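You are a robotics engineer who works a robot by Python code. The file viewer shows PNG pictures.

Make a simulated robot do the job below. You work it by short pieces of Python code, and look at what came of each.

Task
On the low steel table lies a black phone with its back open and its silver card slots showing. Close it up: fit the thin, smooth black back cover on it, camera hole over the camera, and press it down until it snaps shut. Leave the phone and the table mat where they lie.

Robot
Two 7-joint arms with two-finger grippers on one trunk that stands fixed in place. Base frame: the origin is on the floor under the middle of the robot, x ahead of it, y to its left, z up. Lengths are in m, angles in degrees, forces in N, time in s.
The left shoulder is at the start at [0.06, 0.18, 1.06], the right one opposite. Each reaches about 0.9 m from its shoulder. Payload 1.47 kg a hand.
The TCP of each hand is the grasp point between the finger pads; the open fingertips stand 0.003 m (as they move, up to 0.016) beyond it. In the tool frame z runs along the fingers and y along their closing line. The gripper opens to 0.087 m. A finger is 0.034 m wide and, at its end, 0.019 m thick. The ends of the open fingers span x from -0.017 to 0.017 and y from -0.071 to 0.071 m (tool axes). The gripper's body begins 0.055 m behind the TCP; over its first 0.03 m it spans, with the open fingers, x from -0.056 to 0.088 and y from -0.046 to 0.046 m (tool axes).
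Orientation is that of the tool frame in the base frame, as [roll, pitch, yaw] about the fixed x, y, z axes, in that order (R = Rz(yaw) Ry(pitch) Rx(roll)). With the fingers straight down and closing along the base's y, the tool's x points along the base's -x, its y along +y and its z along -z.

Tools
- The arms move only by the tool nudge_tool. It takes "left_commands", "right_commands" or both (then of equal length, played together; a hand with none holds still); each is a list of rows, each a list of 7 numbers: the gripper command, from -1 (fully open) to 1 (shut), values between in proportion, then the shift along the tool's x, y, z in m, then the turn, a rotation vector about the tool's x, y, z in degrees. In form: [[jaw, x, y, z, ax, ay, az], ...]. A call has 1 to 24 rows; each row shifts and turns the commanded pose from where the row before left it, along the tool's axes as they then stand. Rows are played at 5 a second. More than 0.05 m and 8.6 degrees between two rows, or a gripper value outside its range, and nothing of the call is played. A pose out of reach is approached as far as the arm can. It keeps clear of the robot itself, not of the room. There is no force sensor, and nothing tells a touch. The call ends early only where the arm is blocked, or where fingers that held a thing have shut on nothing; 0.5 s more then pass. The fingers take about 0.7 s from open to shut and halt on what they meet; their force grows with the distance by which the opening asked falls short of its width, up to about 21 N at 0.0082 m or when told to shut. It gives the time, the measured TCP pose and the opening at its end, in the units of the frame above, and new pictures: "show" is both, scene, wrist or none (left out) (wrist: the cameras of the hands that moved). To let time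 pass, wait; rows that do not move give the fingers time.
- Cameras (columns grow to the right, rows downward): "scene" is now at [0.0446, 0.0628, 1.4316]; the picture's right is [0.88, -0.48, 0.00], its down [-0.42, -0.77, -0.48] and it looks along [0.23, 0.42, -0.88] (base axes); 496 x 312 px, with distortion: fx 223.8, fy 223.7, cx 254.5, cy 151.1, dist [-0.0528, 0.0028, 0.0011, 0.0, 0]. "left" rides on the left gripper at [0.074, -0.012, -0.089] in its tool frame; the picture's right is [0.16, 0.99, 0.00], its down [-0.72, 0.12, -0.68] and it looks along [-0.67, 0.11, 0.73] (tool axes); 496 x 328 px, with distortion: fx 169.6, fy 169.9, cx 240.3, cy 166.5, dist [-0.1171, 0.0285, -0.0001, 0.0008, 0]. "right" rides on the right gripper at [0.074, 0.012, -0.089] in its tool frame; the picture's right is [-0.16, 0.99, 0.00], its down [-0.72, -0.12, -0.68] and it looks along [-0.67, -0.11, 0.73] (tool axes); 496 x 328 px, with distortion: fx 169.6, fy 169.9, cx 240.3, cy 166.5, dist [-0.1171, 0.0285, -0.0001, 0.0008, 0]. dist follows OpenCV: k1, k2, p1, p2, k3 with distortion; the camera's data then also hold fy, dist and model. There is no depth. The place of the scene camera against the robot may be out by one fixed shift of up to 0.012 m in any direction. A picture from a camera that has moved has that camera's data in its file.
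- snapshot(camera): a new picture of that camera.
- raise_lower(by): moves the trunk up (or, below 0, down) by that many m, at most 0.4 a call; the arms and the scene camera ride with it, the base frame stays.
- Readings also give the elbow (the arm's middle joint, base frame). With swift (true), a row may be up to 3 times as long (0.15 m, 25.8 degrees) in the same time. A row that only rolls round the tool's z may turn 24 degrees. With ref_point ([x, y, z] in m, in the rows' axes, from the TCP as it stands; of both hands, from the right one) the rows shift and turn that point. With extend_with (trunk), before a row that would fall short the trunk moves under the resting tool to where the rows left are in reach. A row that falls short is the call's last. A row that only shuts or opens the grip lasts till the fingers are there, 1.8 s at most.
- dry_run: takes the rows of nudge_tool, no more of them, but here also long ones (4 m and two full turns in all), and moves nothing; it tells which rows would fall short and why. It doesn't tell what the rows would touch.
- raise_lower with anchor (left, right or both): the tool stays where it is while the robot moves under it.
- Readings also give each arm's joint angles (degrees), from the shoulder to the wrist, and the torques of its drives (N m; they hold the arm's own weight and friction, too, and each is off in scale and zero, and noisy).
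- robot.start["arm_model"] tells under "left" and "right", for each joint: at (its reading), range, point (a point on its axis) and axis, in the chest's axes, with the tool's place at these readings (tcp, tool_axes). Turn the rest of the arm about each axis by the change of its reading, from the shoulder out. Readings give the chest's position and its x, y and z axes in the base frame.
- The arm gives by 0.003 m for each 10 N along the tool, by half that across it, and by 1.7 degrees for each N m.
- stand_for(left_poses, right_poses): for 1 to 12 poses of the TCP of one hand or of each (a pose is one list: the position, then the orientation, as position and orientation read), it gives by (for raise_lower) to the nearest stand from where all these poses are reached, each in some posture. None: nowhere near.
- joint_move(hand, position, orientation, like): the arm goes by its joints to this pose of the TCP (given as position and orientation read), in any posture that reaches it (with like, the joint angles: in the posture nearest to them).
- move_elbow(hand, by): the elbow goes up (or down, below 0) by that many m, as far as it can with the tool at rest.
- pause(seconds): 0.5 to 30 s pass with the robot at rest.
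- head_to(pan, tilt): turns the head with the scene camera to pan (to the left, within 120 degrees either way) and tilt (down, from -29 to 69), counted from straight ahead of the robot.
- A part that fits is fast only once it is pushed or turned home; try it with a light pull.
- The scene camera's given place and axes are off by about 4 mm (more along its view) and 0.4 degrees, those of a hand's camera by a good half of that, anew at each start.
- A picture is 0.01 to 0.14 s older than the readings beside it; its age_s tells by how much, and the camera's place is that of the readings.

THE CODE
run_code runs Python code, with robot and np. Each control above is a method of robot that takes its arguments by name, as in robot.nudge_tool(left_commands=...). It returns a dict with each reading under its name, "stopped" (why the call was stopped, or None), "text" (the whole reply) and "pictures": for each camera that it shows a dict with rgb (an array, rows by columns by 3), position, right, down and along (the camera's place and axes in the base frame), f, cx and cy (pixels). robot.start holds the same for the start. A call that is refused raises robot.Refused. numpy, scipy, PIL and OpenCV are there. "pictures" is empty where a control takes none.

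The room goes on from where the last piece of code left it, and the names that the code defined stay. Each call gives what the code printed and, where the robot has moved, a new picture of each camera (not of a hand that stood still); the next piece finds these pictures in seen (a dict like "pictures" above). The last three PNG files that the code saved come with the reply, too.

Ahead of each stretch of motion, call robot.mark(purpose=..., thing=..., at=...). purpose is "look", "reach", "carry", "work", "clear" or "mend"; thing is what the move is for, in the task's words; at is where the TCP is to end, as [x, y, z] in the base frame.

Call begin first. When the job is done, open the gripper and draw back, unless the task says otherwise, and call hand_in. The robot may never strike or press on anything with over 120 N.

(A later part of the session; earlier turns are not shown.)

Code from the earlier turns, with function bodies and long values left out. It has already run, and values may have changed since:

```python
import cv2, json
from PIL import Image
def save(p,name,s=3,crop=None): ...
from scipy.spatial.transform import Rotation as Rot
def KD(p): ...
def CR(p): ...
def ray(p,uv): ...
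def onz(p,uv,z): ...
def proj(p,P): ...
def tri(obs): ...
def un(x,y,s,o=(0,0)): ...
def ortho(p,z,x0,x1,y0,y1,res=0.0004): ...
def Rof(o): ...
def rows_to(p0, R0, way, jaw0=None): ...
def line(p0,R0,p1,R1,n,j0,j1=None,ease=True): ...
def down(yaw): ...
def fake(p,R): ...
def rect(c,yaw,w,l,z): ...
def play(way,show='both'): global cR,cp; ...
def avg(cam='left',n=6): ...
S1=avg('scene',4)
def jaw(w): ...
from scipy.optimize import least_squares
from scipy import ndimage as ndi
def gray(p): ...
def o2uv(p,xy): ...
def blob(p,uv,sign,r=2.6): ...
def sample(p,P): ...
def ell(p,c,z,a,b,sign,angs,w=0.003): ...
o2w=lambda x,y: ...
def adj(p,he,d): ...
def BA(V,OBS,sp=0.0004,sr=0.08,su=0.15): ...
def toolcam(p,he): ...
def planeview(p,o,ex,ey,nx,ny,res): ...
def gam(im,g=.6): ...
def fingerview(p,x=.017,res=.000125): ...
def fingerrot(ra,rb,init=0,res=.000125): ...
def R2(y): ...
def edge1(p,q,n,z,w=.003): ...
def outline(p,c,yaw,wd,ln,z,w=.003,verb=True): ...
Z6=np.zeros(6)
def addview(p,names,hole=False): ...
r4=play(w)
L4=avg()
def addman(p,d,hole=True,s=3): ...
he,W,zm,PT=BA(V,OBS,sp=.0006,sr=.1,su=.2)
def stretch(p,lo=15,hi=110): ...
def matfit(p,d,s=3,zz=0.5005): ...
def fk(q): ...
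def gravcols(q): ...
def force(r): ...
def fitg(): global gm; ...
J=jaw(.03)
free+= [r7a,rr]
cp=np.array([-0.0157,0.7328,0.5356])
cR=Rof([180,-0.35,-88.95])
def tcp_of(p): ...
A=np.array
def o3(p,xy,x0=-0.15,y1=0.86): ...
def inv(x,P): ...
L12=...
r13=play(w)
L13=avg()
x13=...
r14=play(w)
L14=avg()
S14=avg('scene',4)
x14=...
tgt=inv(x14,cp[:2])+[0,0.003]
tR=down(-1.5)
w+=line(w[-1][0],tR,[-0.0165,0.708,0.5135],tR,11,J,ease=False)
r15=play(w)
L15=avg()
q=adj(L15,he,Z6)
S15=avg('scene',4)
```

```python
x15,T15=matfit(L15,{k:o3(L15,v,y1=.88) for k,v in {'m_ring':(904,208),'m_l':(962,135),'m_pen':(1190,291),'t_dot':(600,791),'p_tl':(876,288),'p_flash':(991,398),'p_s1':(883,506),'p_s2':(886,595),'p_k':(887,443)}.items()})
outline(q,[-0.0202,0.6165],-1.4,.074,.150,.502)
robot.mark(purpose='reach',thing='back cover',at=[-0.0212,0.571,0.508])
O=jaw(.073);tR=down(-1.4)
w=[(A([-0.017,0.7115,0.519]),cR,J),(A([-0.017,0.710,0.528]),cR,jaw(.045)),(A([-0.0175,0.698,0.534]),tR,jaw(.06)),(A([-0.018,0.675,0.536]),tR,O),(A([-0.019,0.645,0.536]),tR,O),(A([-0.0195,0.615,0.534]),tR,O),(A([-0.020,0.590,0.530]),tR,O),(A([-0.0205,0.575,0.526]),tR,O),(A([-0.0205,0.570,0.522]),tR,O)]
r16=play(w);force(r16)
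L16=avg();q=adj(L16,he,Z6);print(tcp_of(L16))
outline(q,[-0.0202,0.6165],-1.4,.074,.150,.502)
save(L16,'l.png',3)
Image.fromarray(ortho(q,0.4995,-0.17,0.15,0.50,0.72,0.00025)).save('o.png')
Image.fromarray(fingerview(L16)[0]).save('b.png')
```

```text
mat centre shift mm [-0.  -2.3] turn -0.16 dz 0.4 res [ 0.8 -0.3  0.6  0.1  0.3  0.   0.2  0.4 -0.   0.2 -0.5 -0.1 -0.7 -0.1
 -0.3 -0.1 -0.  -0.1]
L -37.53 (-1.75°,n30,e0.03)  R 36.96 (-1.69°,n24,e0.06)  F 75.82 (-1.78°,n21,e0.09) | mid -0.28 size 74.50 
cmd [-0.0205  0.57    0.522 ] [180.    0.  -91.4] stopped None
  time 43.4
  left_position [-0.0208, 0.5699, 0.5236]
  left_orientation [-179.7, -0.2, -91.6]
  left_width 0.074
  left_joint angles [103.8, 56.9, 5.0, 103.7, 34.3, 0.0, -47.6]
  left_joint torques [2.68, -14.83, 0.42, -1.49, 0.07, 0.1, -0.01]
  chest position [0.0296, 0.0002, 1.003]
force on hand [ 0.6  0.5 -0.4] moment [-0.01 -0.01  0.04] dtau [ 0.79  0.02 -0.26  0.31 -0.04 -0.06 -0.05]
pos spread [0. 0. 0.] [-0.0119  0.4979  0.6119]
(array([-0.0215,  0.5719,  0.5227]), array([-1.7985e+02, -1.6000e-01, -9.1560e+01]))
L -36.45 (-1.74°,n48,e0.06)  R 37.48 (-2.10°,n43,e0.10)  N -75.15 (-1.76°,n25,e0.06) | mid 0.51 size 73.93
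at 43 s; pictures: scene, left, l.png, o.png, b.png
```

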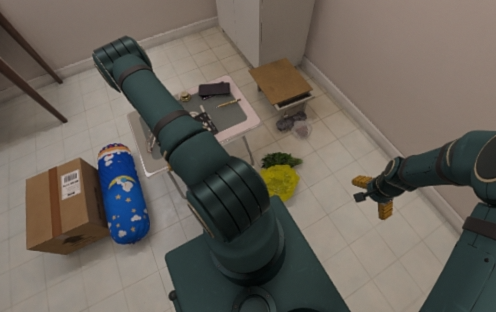

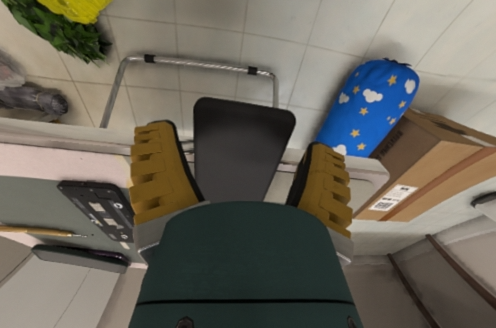

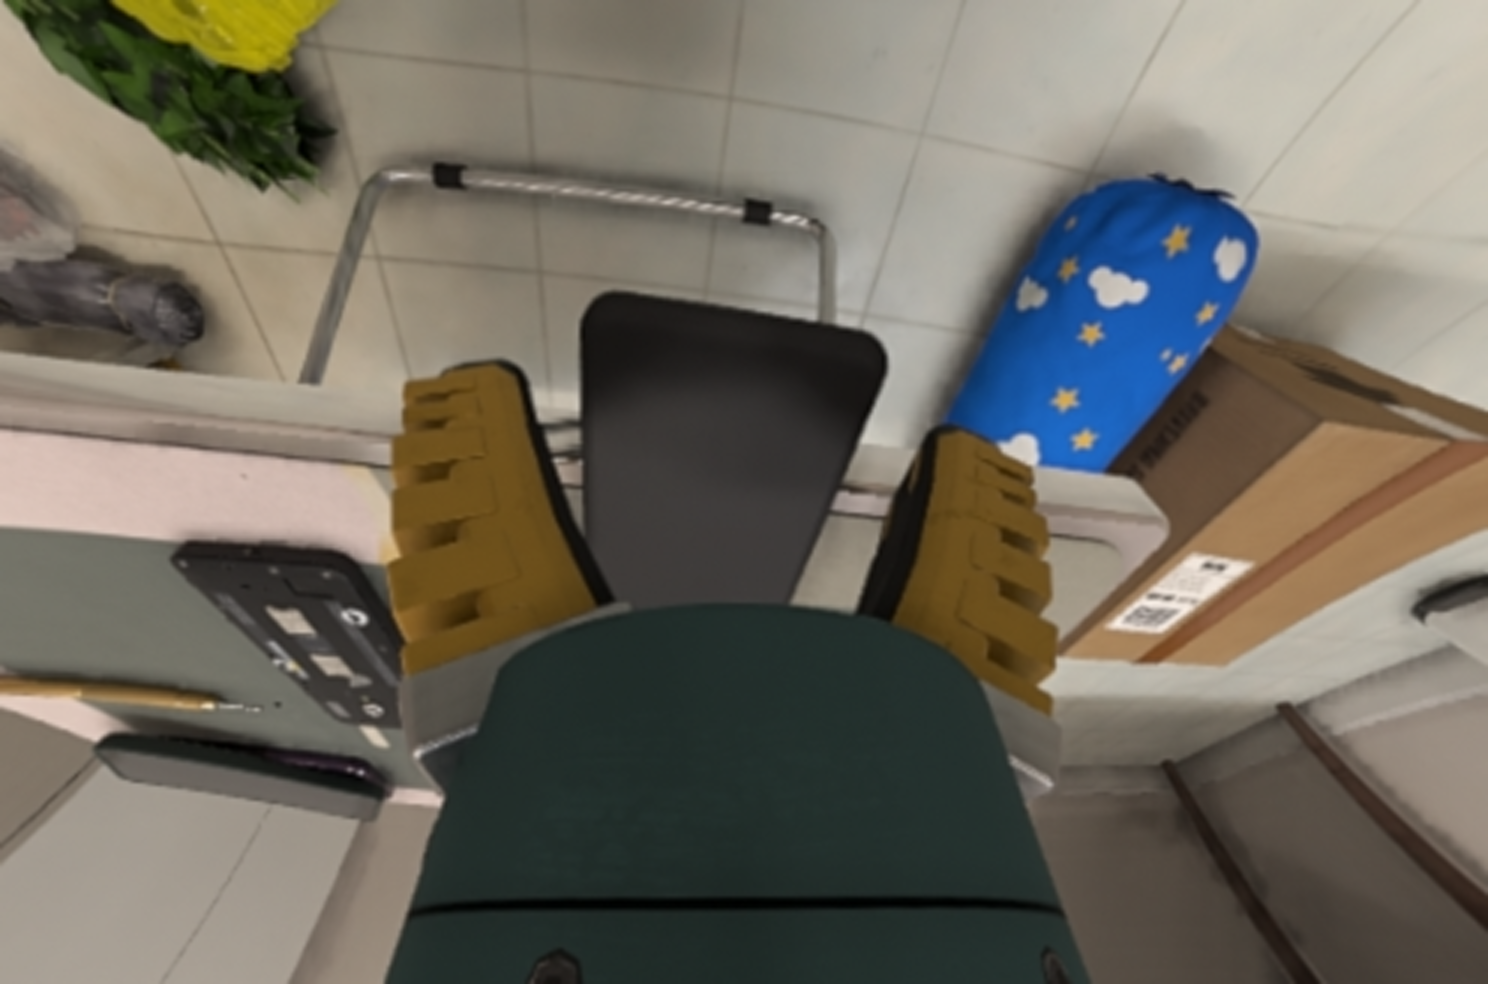

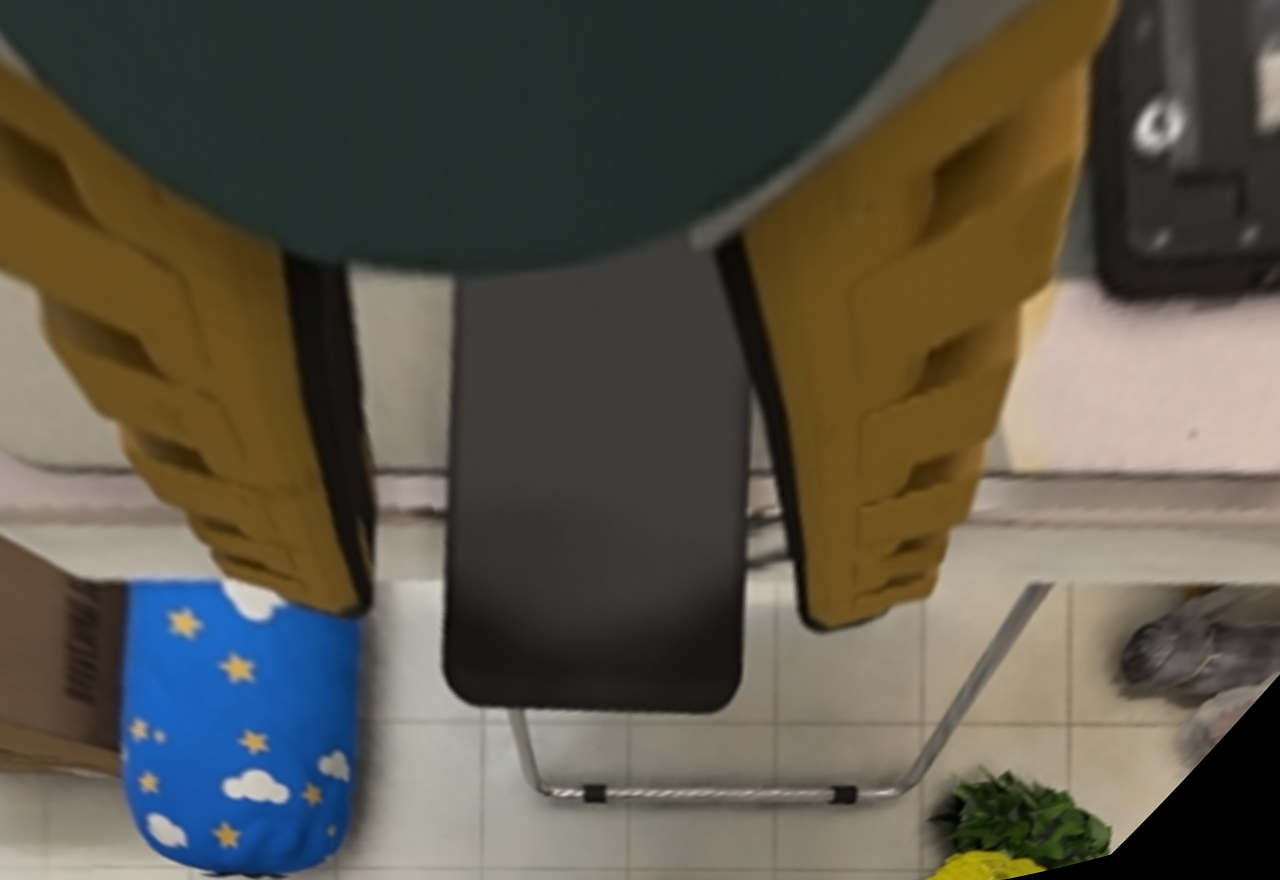

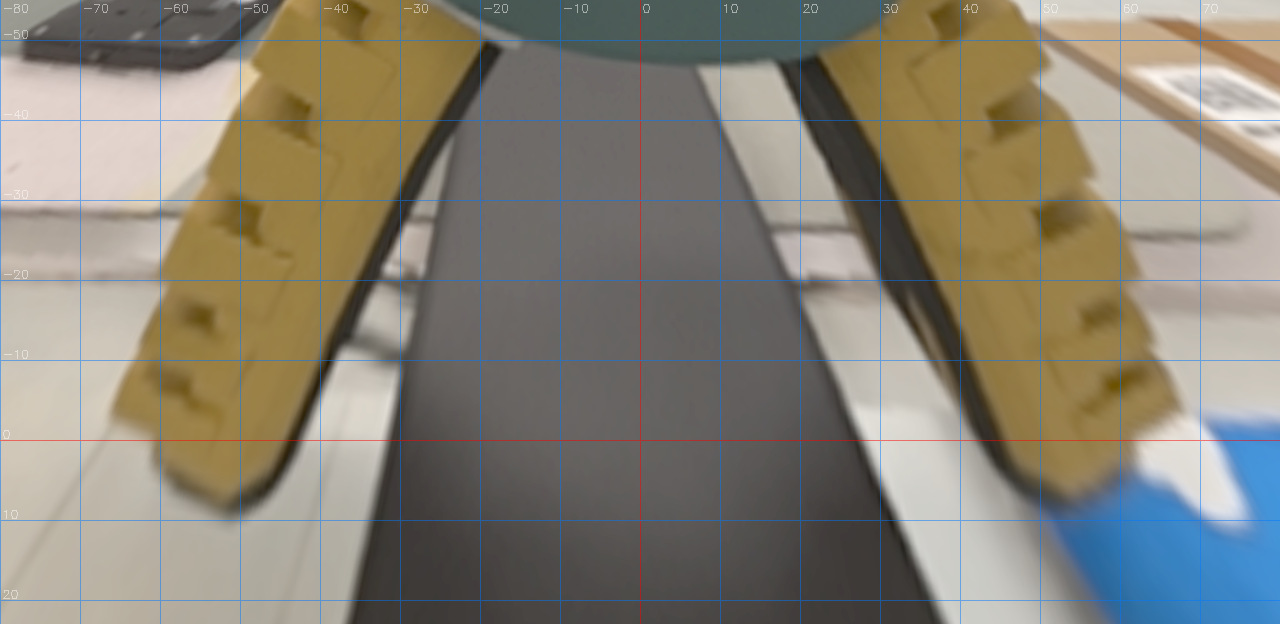

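```python
free.append(r16);fitg()
tp=A([-0.0202,0.5698,0.5066]);tR=down(-1.62);G=jaw(.058)
w=line(cp,cR,tp,tR,4,O,jaw(.071))+[(tp,tR,jaw(.067)),(tp,tR,jaw(.0625)),(tp,tR,G)]
r17=play(w);force(r17)
L17=avg();q=adj(L17,he,Z6);print(tcp_of(L17))
outline(q,[-0.0202,0.6165],-1.7,.074,.150,.502)
save(L17,'l.png',3)
Image.fromarray(fingerview(L17)[0]).save('b.png')
```

```text
[ 1.86  1.71  0.29  0.97 -0.41  0.64 -1.02  0.11  0.15  0.03]
cmd [-0.0202  0.5698  0.5066] [180.     0.   -91.62] stopped None
  time 45.6
  left_position [-0.0197, 0.5705, 0.5074]
  left_orientation [-179.7, -0.2, -91.6]
  left_width 0.0633
  left_joint angles [103.9, 59.3, 5.2, 101.6, 33.9, -0.4, -47.5]
  left_joint torques [2.37, -15.54, 0.77, -1.48, 0.04, 0.08, 0.01]
  chest position [0.0296, -0.0, 1.0031]
force on hand [ 0.1  0.1 -1.6] moment [-0.02 -0.02  0.03] dtau [ 0.37 -0.69  0.07  0.22 -0.07 -0.08 -0.02]
pos spread [0. 0. 0.] [-0.0117  0.4968  0.5968]
(array([-0.0214,  0.5709,  0.5076]), array([-1.7992e+02, -1.5000e-01, -9.1510e+01]))
L -37.30 (-1.39°,n24,e0.06)  N -75.19 (-1.91°,n25,e0.04) |
at 46 s; pictures: scene, left, l.png, b.png
```

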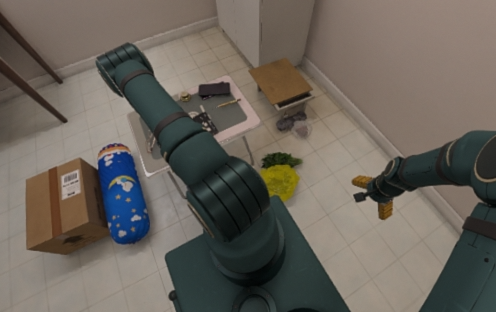

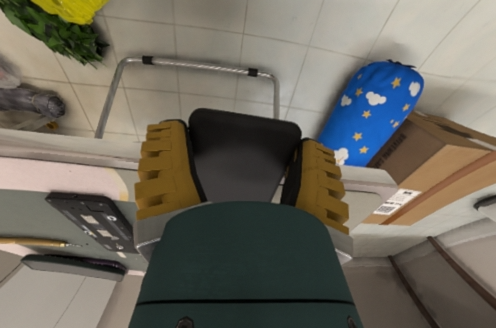

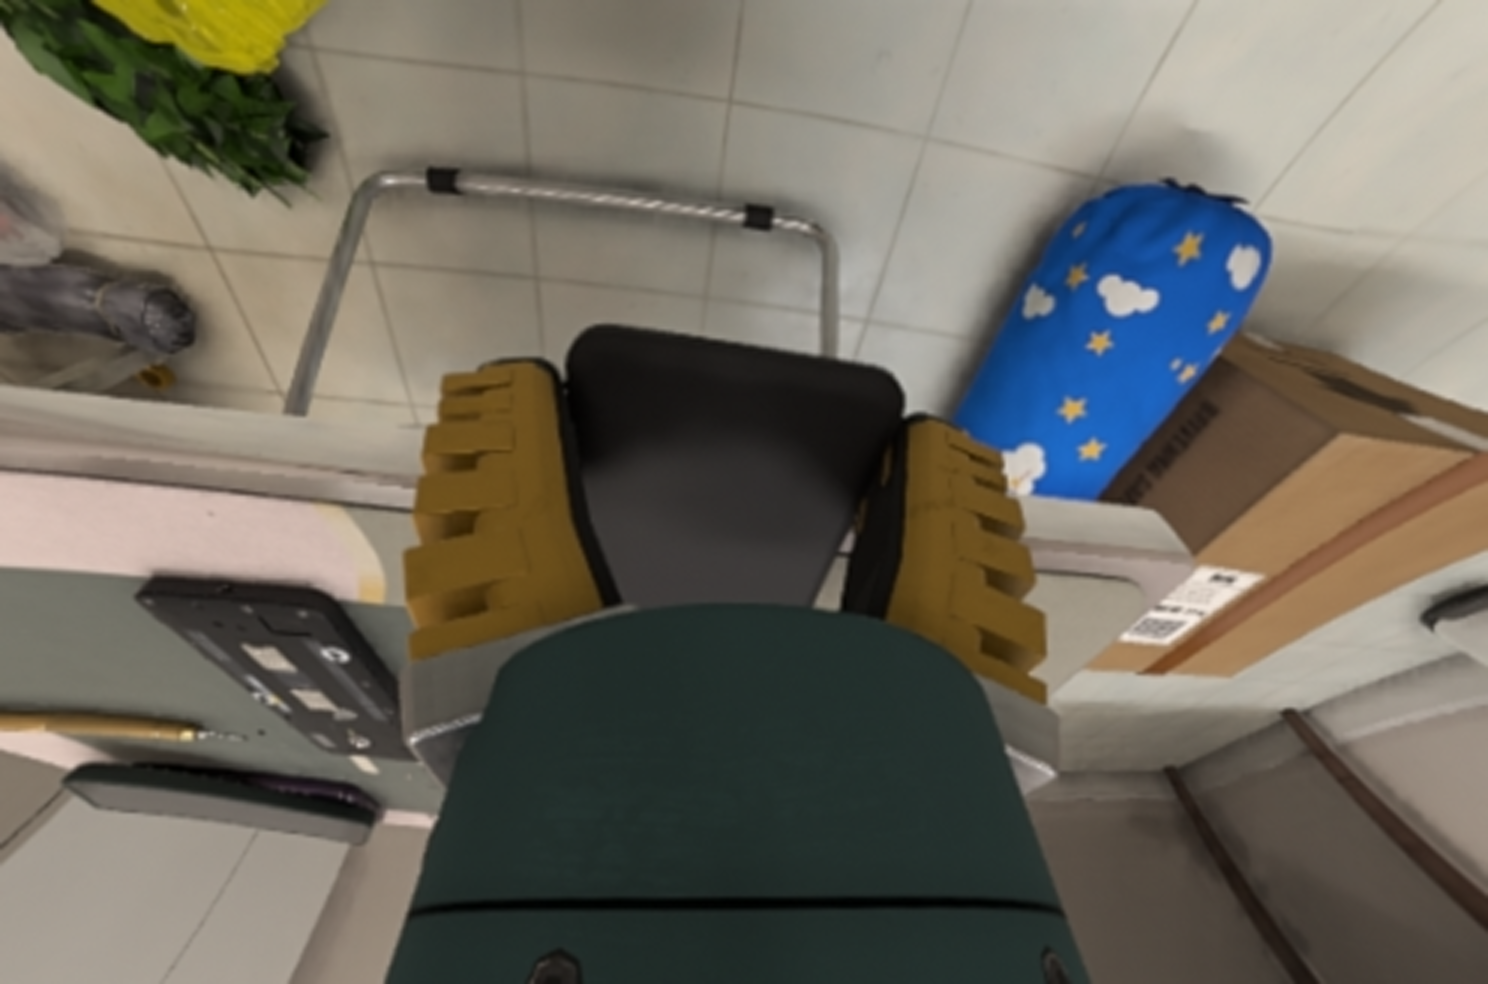

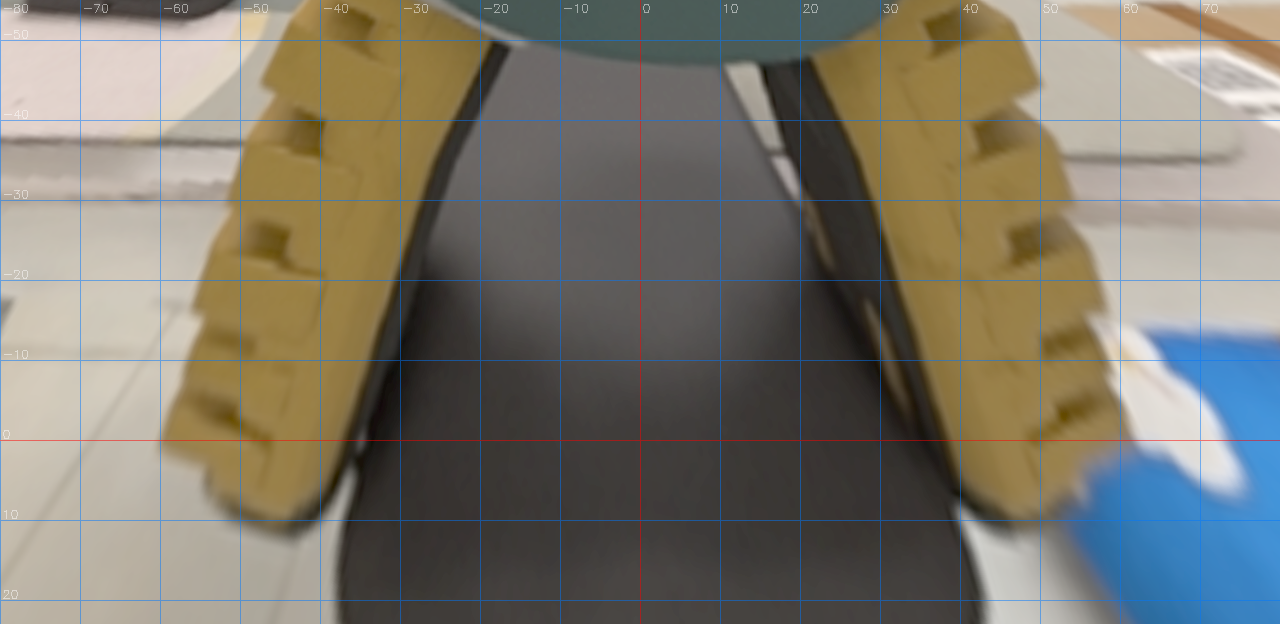

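```python
robot.mark(purpose='carry',thing='back cover',at=[0.1385,0.672,0.514])
w=[(cp+[0,0,.003],cR,G),(cp+[0,0.0005,.009],cR,G),(cp+[0.002,.005,.016],down(-1.4),G),(cp+[0.007,.016,.021],down(-1.1),G),(cp+[0.016,.031,.024],down(-.7),G),(cp+[0.028,.046,.0255],down(-.3),G),(cp+[0.040,.057,.026],down(0),G)]
r18=play(w);force(r18)
L18=avg(n=4);q=adj(L18,he,Z6);print(tcp_of(L18))
save(L18,'l.png',3)
d=np.stack([gray(L17),gray(L18),gray(L18)],2);save(np.clip(d*1.8,0,255).astype(np.uint8),'a.png',8,(165,95,325,215))
```

```text
cmd [0.0198 0.6268 0.5326] [180.   0. -90.] stopped stopped in row 7 (left hand): the held thing left the tool; the commanded pose is now the measured one
  time 47.7
  left_position [0.0193, 0.627, 0.5343]
  left_orientation [-179.9, 0.1, -89.9]
  left_width 0.0592
  left_joint angles [89.8, 56.4, -6.5, 95.3, 37.4, 10.5, -38.2]
  left_joint torques [1.54, -16.02, -0.17, -2.7, 0.11, 0.05, 0.01]
  chest position [0.0297, 0.0001, 1.003]
force on hand [ 0.1 -0.3  0.4] moment [-0.01 -0.    0.02] dtau [ 0.27 -0.2   0.07 -0.    0.   -0.1  -0.02]
pos spread [0. 0. 0.] [0.0311 0.5538 0.6242]
(array([0.0193, 0.6278, 0.5352]), array([-1.7984e+02,  3.0000e-02, -8.9800e+01]))
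at 48 s; pictures: scene, left, l.png, a.png
```

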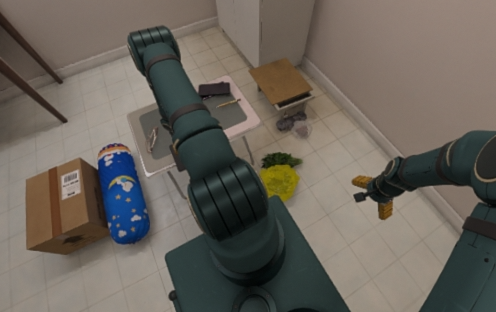

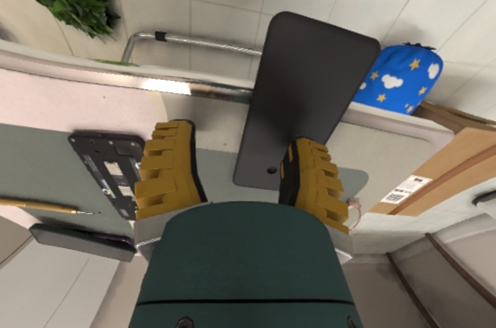

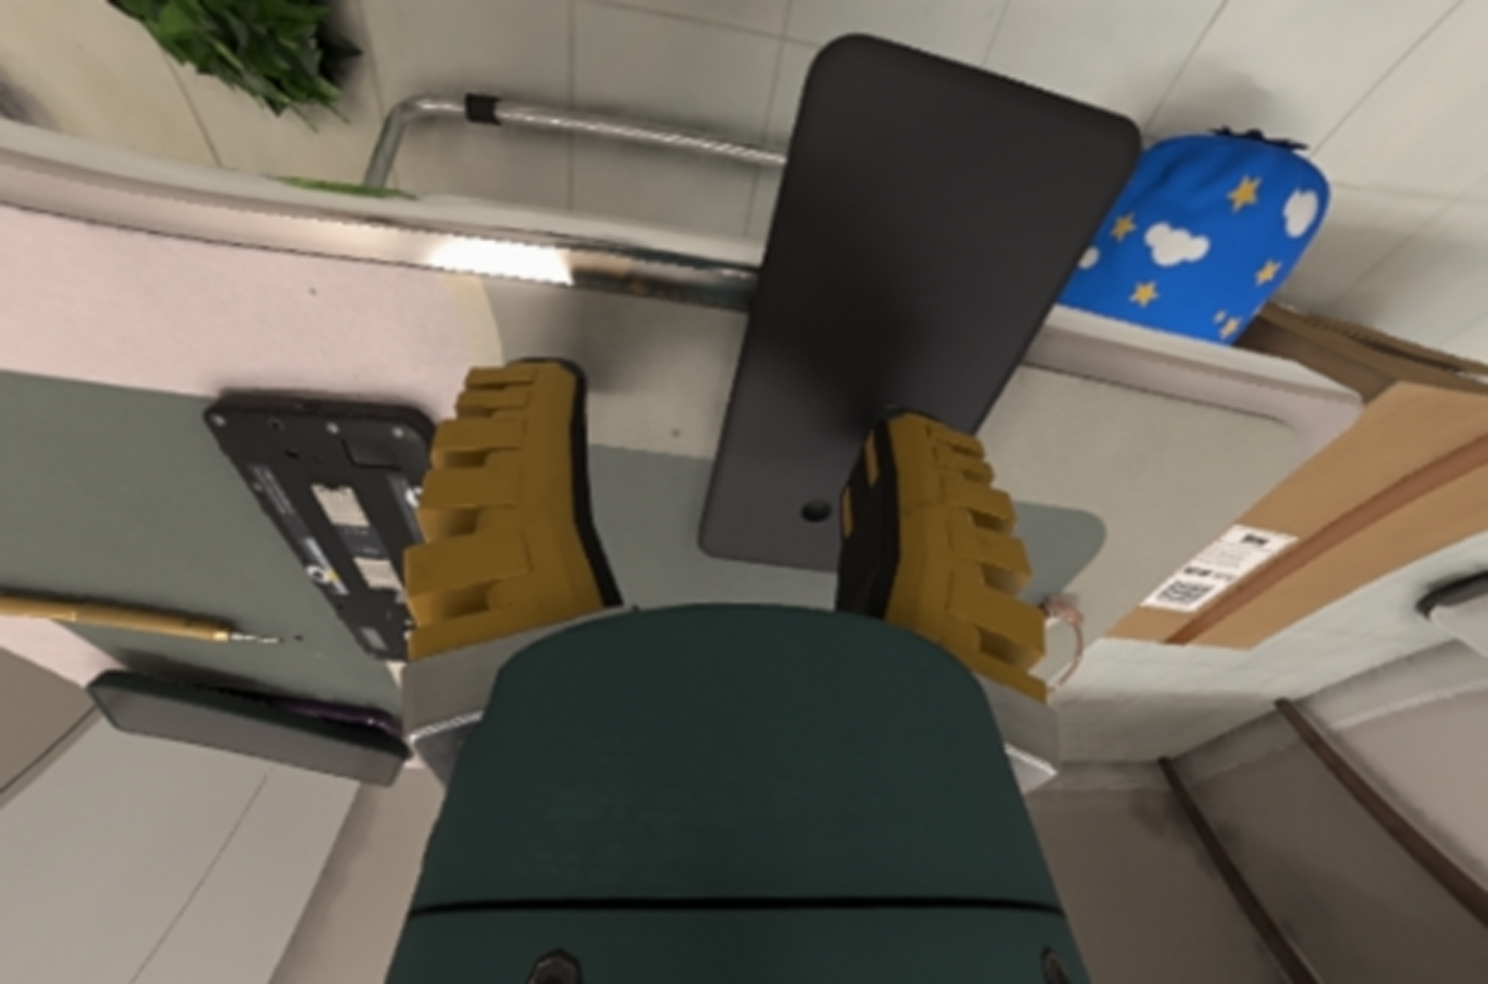

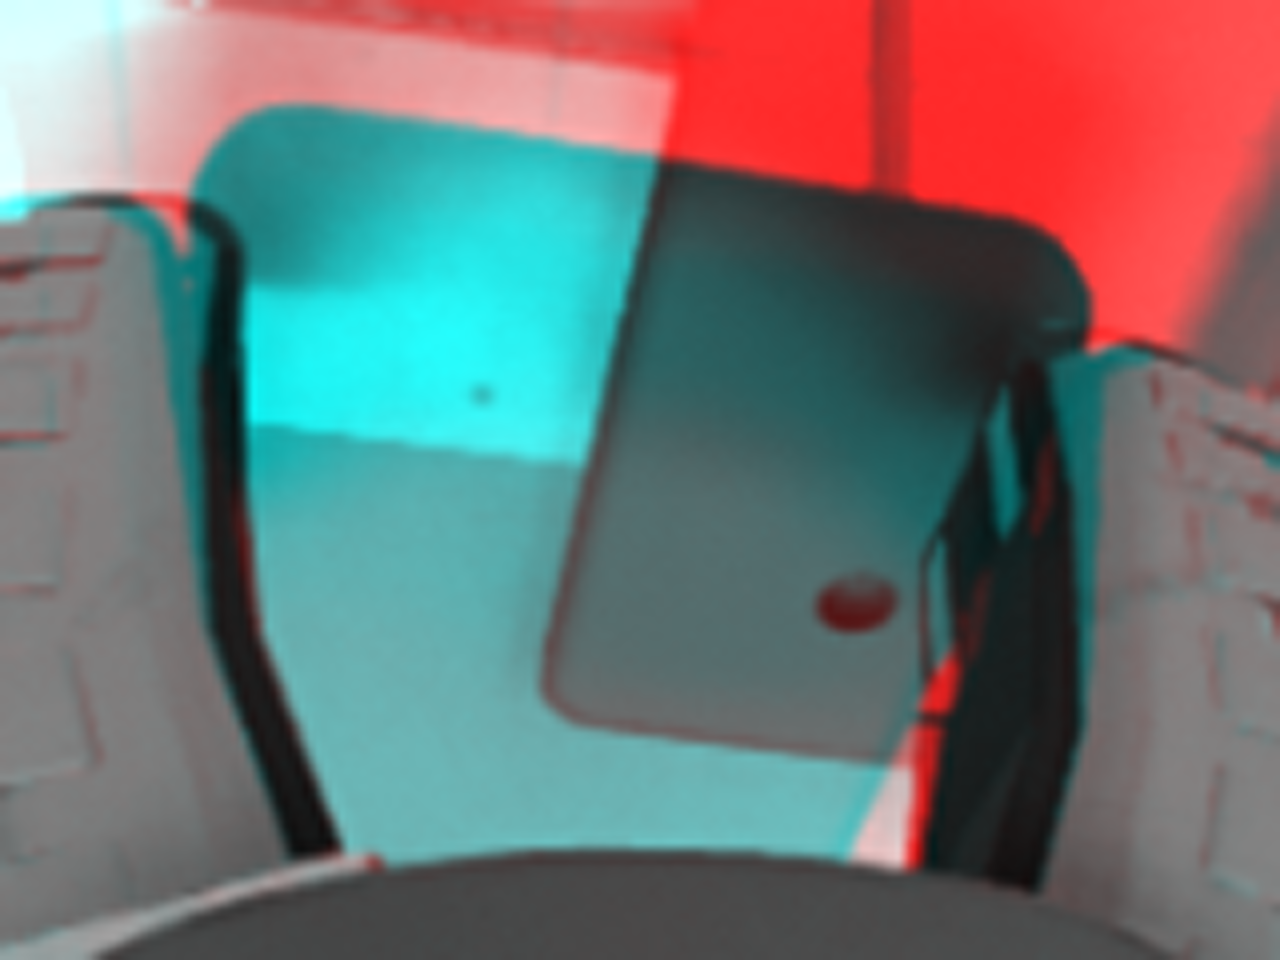

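```python
cp=A([0.0194,0.6273,0.5343]);cR=Rof([-179.9,0.05,-89.87]);free.append(r18);fitg()
Image.fromarray(ortho(q,0.502,-0.12,0.2,0.50,0.74,0.00025)).save('o.png')
outline(q,[-0.0185,0.6185],-2.5,.074,.150,.502,.005)
save(stretch(L17,3,110),'a.png',14,(165,100,225,175))
save(stretch(L17,3,110),'b.png',14,(270,115,330,205))
print(L17['age_s'],r17['time'],r18['text'])
```

```text
[ 1.88  1.71  0.29  1.   -0.39  0.65 -1.03  0.11  0.14  0.03]
L -38.90 (-1.58°,n22,e0.03)  R 36.24 (-1.74°,n63,e0.05)  N -72.92 (-1.65°,n20,e0.02)  F 78.18 (-1.59°,n25,e0.14) | mid -1.33 size 75.13 mid 2.63 size 151.09 
0.099 45.6 time: 47.7
left_position: [0.0193, 0.627, 0.5343]
left_orientation: [-179.9, 0.1, -89.9]
left_width: 0.0592
left_joint angles: [89.8, 56.4, -6.5, 95.3, 37.4, 10.5, -38.2]
left_joint torques: [1.54, -16.02, -0.17, -2.7, 0.11, 0.05, 0.01]
left_elbow: [0.0571, 0.5415, 1.051]
right_position: [0.4596, 0.0684, 0.6875]
right_orientation: [179.9, 0.0, -179.9]
right_width: 0.0867
right_joint angles: [-40.3, 66.7, -17.9, 104.9, -1.9, 20.2, 33.3]
right_joint torques: [-6.95, -29.88, 0.72, -6.13, 0.08, -0.14, -0.05]
right_elbow: [0.3308, -0.0133, 1.1815]
left joints allow a turn about the tool's z of: [230.0, -240.0]
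trunk travel left (down, up): [-0.002, 0.228]
chest position: [0.0297, 0.0001, 1.003]
chest axes: [[1.0, 0.0, -0.0001], [0.0, 1.0, 0.0], [0.0001, 0.0, 1.0]]
head pan, tilt: [61.1, 61.2]
stopped in row 7 (left hand): the held thing left the tool; the commanded pose is now the measured one
at 48 s; pictures: o.png, a.png, b.png
```

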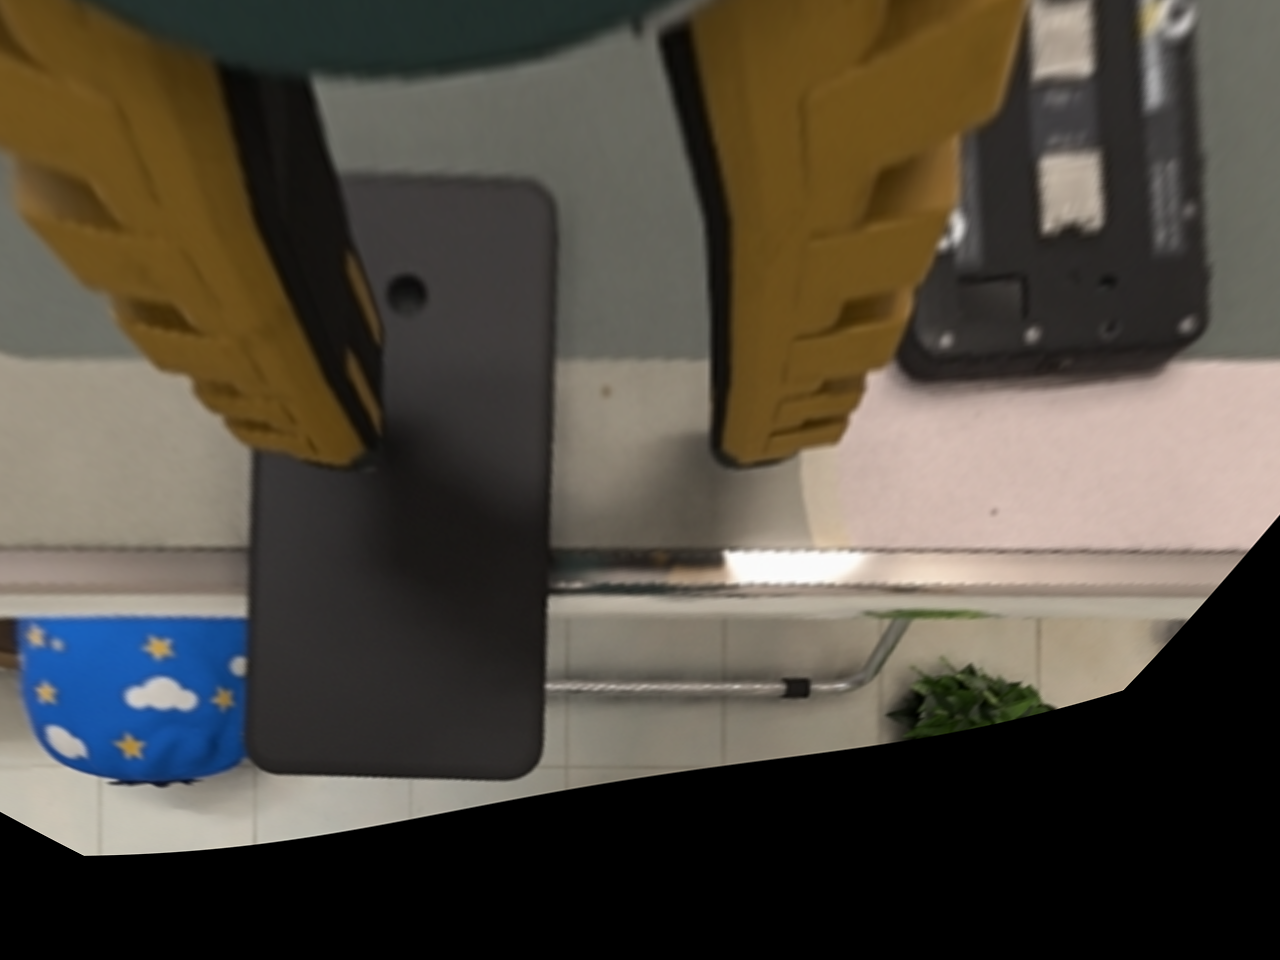

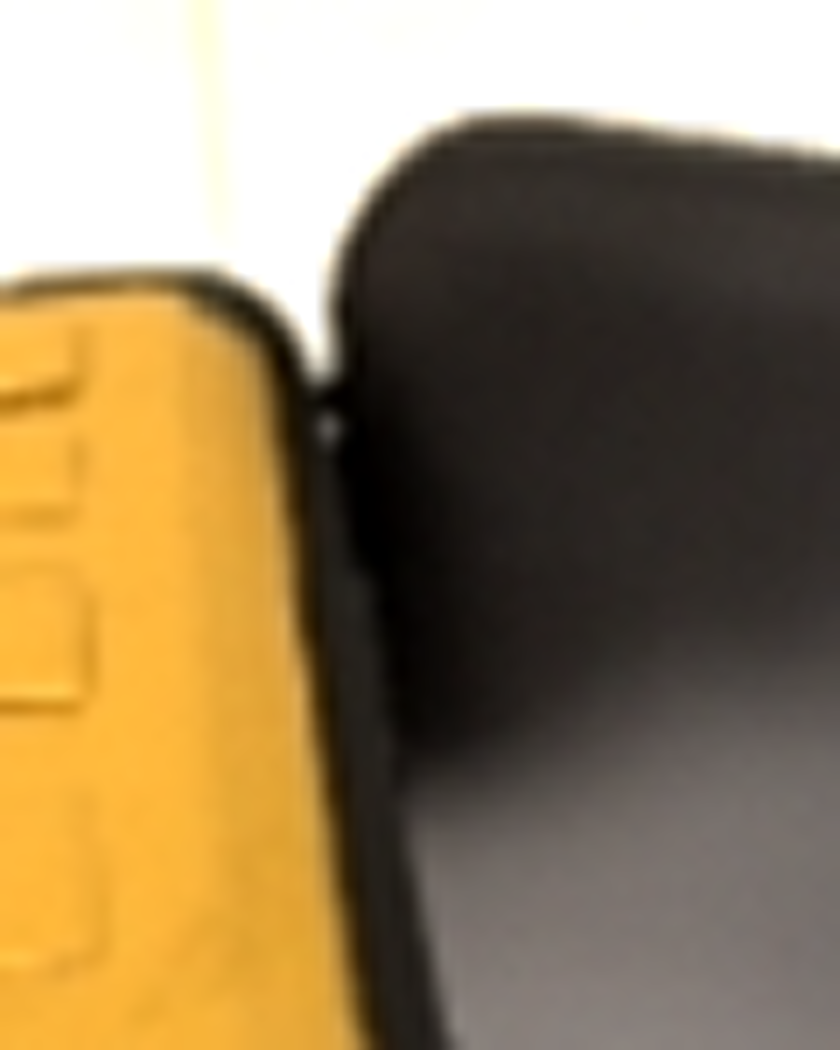

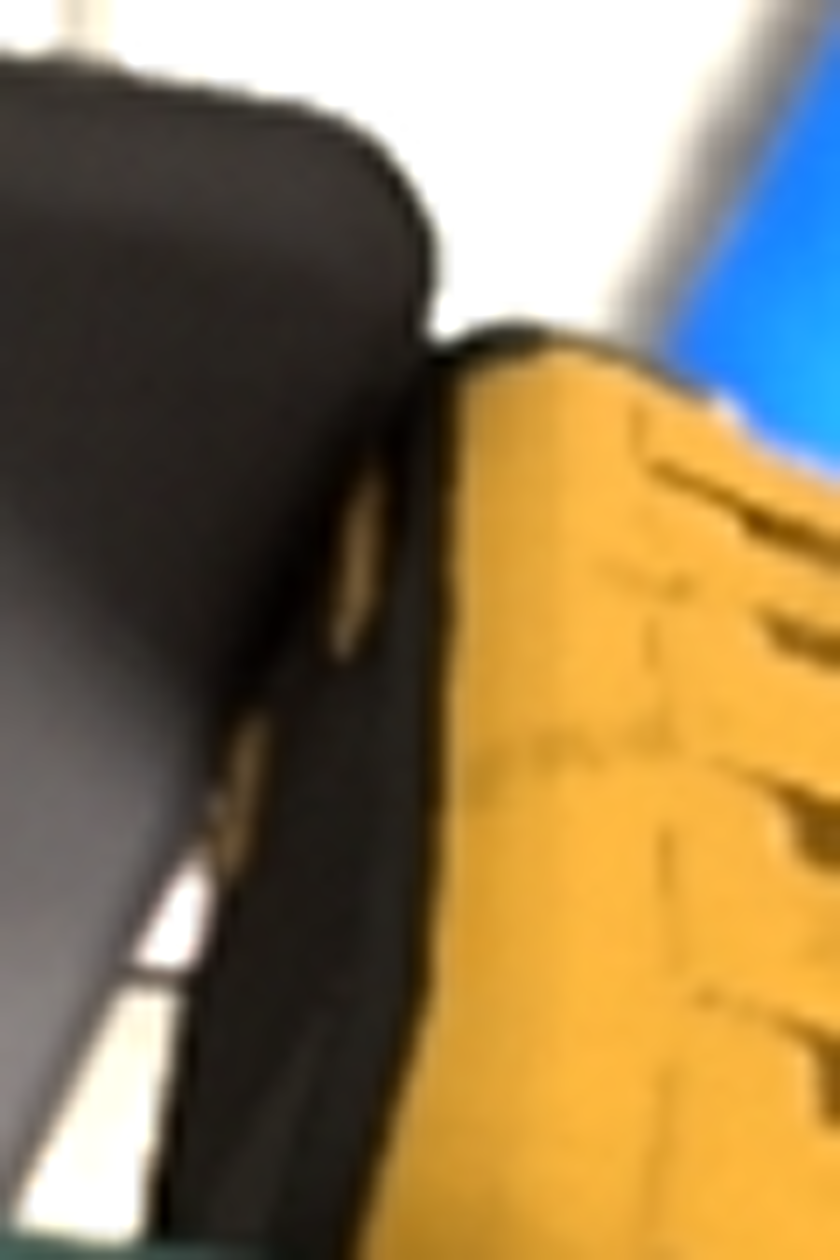

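```python
# frame H: hand-fixed, X=-tool y, Y=-tool x, Z=-tool z (like base when hand is straight)
MH=down(0).as_matrix()
def handcam(p):
    t=toolcam(p,he);d=dict(p);d.update({k:MH@t[k] for k in('position','right','down','along')});return d
P17=r17['pictures']['left'];print(P17['age_s'])
def edges_at(p,z):
    h=handcam(p)
    N=[edge1(h,A([x,-.0295]),A([0,-1.]),z,.003) for x in np.linspace(-.02,.02,21)]
    Lf=[edge1(h,A([-.037,y]),A([-1.,0]),z,.002) for y in np.linspace(.035,.05,16)]
    Ln=[edge1(h,A([-.0365,y]),A([-1.,0]),z,.002) for y in np.linspace(-.021,-.018,4)]
    Rn=[edge1(h,A([.0365,y]),A([1.,0]),z,.002) for y in np.linspace(-.021,-.018,4)]
    print([round(1e3*np.mean([e for e in E if e is not None]),3) for E in (N,Lf,Ln,Rn)])
edges_at(P17,-.0058);edges_at(L17,-.0058)
# cover relative to the mat edge in the views before/after closing
for p in (L16,L17,L18):
    q=adj(p,he,Z6);out=[]
    for x0,x1 in [(-.16,-.135),(-.075,-.06),(.1,.14),(.2,.25)]:
        ys=np.arange(.597,.609,.0001);g=np.mean([sample(q,np.c_[np.full(len(ys),x),ys,np.full(len(ys),.5)]) for x in np.linspace(x0,x1,20)],0);out.append(ys[g.argmin()].round(4))
    print(out)
for r in (r4,):
    a_=r['pictures']['left'];h=handcam(a_);outline(h,[0,0.001],0,.074,.15,-.011);outline(handcam(L4),[0,0.001],0,.074,.15,-.011)
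```

```text
0.099
[np.float64(0.511), np.float64(0.976), np.float64(1.402), np.float64(-0.348)]
[np.float64(0.507), np.float64(0.982), np.float64(1.383), np.float64(-0.343)]
[np.float64(0.6021), np.float64(0.6017), np.float64(0.6003), np.float64(0.6022)]
[np.float64(0.6029), np.float64(0.6025), np.float64(0.6009), np.float64(0.6052)]
[np.float64(0.6041), np.float64(0.6034), np.float64(0.6032), np.float64(0.6048)]
L -38.04 (0.22°,n55,e0.10)  R 37.15 (-0.48°,n23,e0.18)  N -75.93 (1.51°,n25,e0.49) | mid -0.45 size 75.19 
L -38.06 (0.20°,n55,e0.11)  R 38.29 (-1.70°,n23,e0.31)  N -75.89 (1.73°,n25,e0.53)  F 73.59 (-2.02°,n6,e0.83) | mid 0.12 size 76.34 mid -1.15 size 149.48
at 48 s; pictures: none, as the robot has not moved
```

```python
robot.mark(purpose='mend',thing='back cover',at=[-0.0211,0.572,0.505])
tR=down(-1.6);O=jaw(.074)
w=[(A([0.014,0.620,0.534]),down(-.2),O),(A([0.002,0.603,0.533]),down(-.7),O),(A([-0.011,0.585,0.530]),down(-1.2),O),(A([-0.019,0.574,0.525]),tR,O),(A([-0.0211,0.5712,0.517]),tR,O),(A([-0.0211,0.5712,0.509]),tR,O),(A([-0.0211,0.5715,0.5048]),tR,O)]
r19=play(w);force(r19)
L19=avg(n=4);q=adj(L19,he,Z6);print(tcp_of(L19))
outline(handcam(L19),[0,0.049],0,.074,.150,-.003)
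save(L19,'l.png',6,(120,80,370,220))
```

```text
cmd [-0.0211  0.5715  0.5048] [180.    0.  -91.6] stopped None
  time 49.5
  left_position [-0.0209, 0.5714, 0.5045]
  left_orientation [-180.0, 0.2, -91.5]
  left_width 0.0756
  left_joint angles [103.6, 59.7, 5.0, 101.1, 32.9, -0.6, -46.3]
  left_joint torques [1.99, -15.28, 0.12, -1.39, 0.15, 0.2, 0.04]
  chest position [0.0296, 0.0002, 1.0031]
force on hand [ 0.6  0.9 -1.9] moment [ 0.   -0.   -0.01] dtau [-0.03 -0.38 -0.57  0.33  0.04  0.06  0.01]
pos spread [0. 0. 0.] [-0.0104  0.4983  0.5935]
(array([-0.0205,  0.5727,  0.5046]), array([ 1.7984e+02,  4.0000e-02, -9.1540e+01]))
L -37.65 (-0.07°,n32,e0.04)  R 36.89 (0.29°,n14,e0.08)  N -76.80 (-0.08°,n25,e0.05) | mid -0.38 size 74.54
at 49 s; pictures: scene, left, l.png
```

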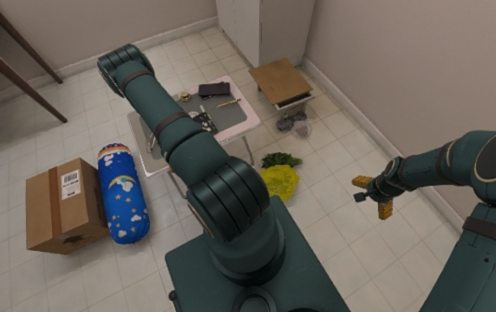

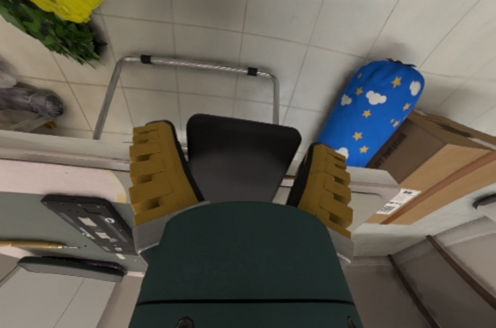

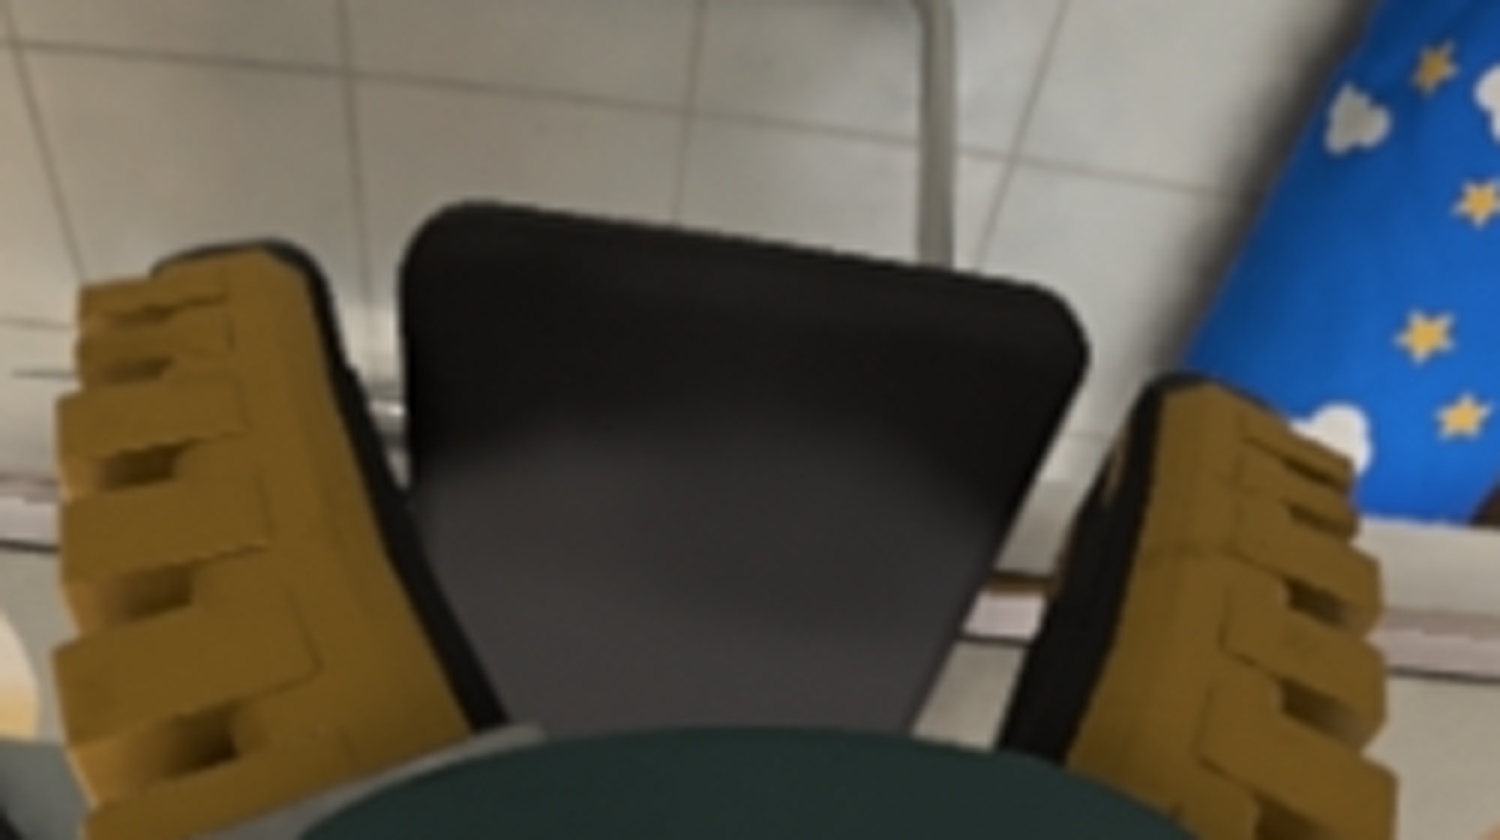

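```python
def cover_pts(wd=.0745,ln=.150,r=.0095):
    P=[];N=[]
    for x in np.arange(-wd/2+r,wd/2-r,.002):P.append([x,0]);N.append([0,-1])
    for sg in(-1,1):
        for t in np.radians(np.arange(5,90,10)):n=A([sg*np.sin(t),-np.cos(t)]);P.append(A([sg*(wd/2-r),r])+r*n);N.append(n)
        for y in np.arange(r,ln-r,.0015):P.append([sg*wd/2,y]);N.append([sg,0])
    return np.c_[A(P),np.zeros(len(P))],np.c_[A(N,float),np.zeros(len(P))]
CP,CN=cover_pts()
def inhand(p,x0=(-.0004,-.0278,-.003,0,0,0),thr=12,draw=None):
    h=handcam(p);g=gray(p);x=A(x0,float)
    tf=lambda x,P:Rot.from_euler('xyz',x[3:],degrees=True).apply(P)+x[:3]
    for w_ in (4,2.5,2):
        uv=proj(h,tf(x,CP));t=proj(h,tf(x,CP+np.c_[-CN[:,1],CN[:,0],CN[:,2]]*1e-4))-uv;o=proj(h,tf(x,CP+CN*1e-4))-uv
        n=np.c_[-t[:,1],t[:,0]];n/=np.linalg.norm(n,axis=1)[:,None];n*=np.sign((n*o).sum(1))[:,None]
        K=[];E=[];s=np.linspace(-w_,w_,41)
        for k in range(len(CP)):
            U=uv[k]+s[:,None]*n[k];c=p['rgb'][U[:,1].round().astype(int),U[:,0].round().astype(int)].astype(float)
            if (c[:,0]-c[:,2]).max()>32 or ((c[:,1]-c[:,0])/(c[:,1]+8)).max()>.2: continue
            v=ndi.map_coordinates(g,[U[:,1],U[:,0]],order=1)
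            if v[-1]-v[0]<thr or v[-1]<v.max()*.8: continue
            d=np.clip(np.gradient(v),0,None);d=np.clip(d-.25*d.max(),0,None);K.append(k);E.append(uv[k]+n[k]*(s@d/d.sum()))
        K=A(K);E=A(E)
        r=least_squares(lambda x:np.r_[((proj(h,tf(x,CP[K]))-E)*n[K]).sum(1)/.2,x[4]/.3,x[3]/10],x,x_scale=[1e-3]*3+[1]*3,loss='soft_l1');x=r.x
    print('near end mm',(x[:3]*1e3).round(2),'pitch(+far up),roll,yaw',x[3:].round(2),'n',len(K),'far n',(CP[K,1]>.04).sum(),'err',np.median(abs(r.fun)).round(2))
    if draw:
        cr=(150,80,340,215);s=7;im=cv2.resize(gam(p['rgb'][cr[1]:cr[3],cr[0]:cr[2]]),None,fx=s,fy=s,interpolation=cv2.INTER_CUBIC)
        for u in proj(h,tf(x,CP)):cv2.circle(im,tuple(((u-cr[:2]+.5)*s).astype(int)),1,(255,0,0),-1)
        for u in E:cv2.circle(im,tuple(((u-cr[:2]+.5)*s).astype(int)),2,(0,255,0),1)
        Image.fromarray(im).save(draw)
    return x
xr=inhand(L19)
G=jaw(.062)
r20=play([(cp,cR,G),(cp,cR,G)],show='wrist');force(r20)
xa=inhand(r20['pictures']['left'],xr,draw='a.png')
r21=play([(cp+[0,0,.002],cR,G),(cp+[0,0,.005],cR,G)],show='wrist');force(r21)
xb=inhand(r21['pictures']['left'],xa,draw='b.png')
for i in range(3):
    s_=robot.snapshot(camera='left');print(s_.get('time'));inhand(s_['pictures']['left'],xb)
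```

```text
near end mm [ -0.66 -27.62  -3.18] pitch(+far up),roll,yaw [ 1.13 -0.52 -0.55] n 110 far n 25 err 0.54
cmd [-0.0211  0.5715  0.5048] [180.    0.  -91.6] stopped None
  time 50.4
  left_position [-0.0209, 0.5714, 0.5046]
  left_orientation [-180.0, 0.2, -91.5]
  left_width 0.067
  left_joint angles [103.6, 59.7, 5.1, 101.1, 32.9, -0.6, -46.3]
  left_joint torques [2.03, -15.53, 0.72, -1.67, 0.13, 0.19, 0.05]
  chest position [0.0296, 0.0001, 1.0031]
force on hand [-0.1  0.2 -1.9] moment [ 0.    0.   -0.02] dtau [ 0.02 -0.63  0.02  0.05  0.02  0.05  0.02]
near end mm [ -1.22 -27.08  -5.18] pitch(+far up),roll,yaw [ 1.87  0.2  -0.67] n 77 far n 24 err 0.57
cmd [-0.0211  0.5715  0.5098] [180.    0.  -91.6] stopped None
  time 51.3
  left_position [-0.02, 0.5711, 0.5086]
  left_orientation [-180.0, 0.2, -91.5]
  left_width 0.067
  left_joint angles [103.6, 58.9, 5.0, 101.8, 32.9, -0.5, -46.2]
  left_joint torques [2.13, -15.43, 0.34, -1.84, 0.15, 0.2, 0.09]
  chest position [0.0296, 0.0001, 1.0031]
force on hand [ 0.3  0.3 -1.9] moment [ 0.02  0.02 -0.05] dtau [ 0.12 -0.53 -0.35 -0.11  0.04  0.06  0.06]
near end mm [ -1.63 -27.32  -4.71] pitch(+far up),roll,yaw [ 3.5  -1.55 -1.68] n 78 far n 24 err 0.72
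None
near end mm [ -1.19 -27.23  -4.89] pitch(+far up),roll,yaw [ 2.23 -0.21 -0.88] n 84 far n 24 err 0.6
None
near end mm [ -1.79 -27.53  -4.28] pitch(+far up),roll,yaw [ 4.55 -2.8  -2.28] n 74 far n 24 err 0.69
None
near end mm [ -1.8  -27.55  -4.24] pitch(+far up),roll,yaw [ 4.67 -2.94 -2.35] n 73 far n 23 err 0.65
at 51 s; pictures: scene, left, a.png, b.png
```

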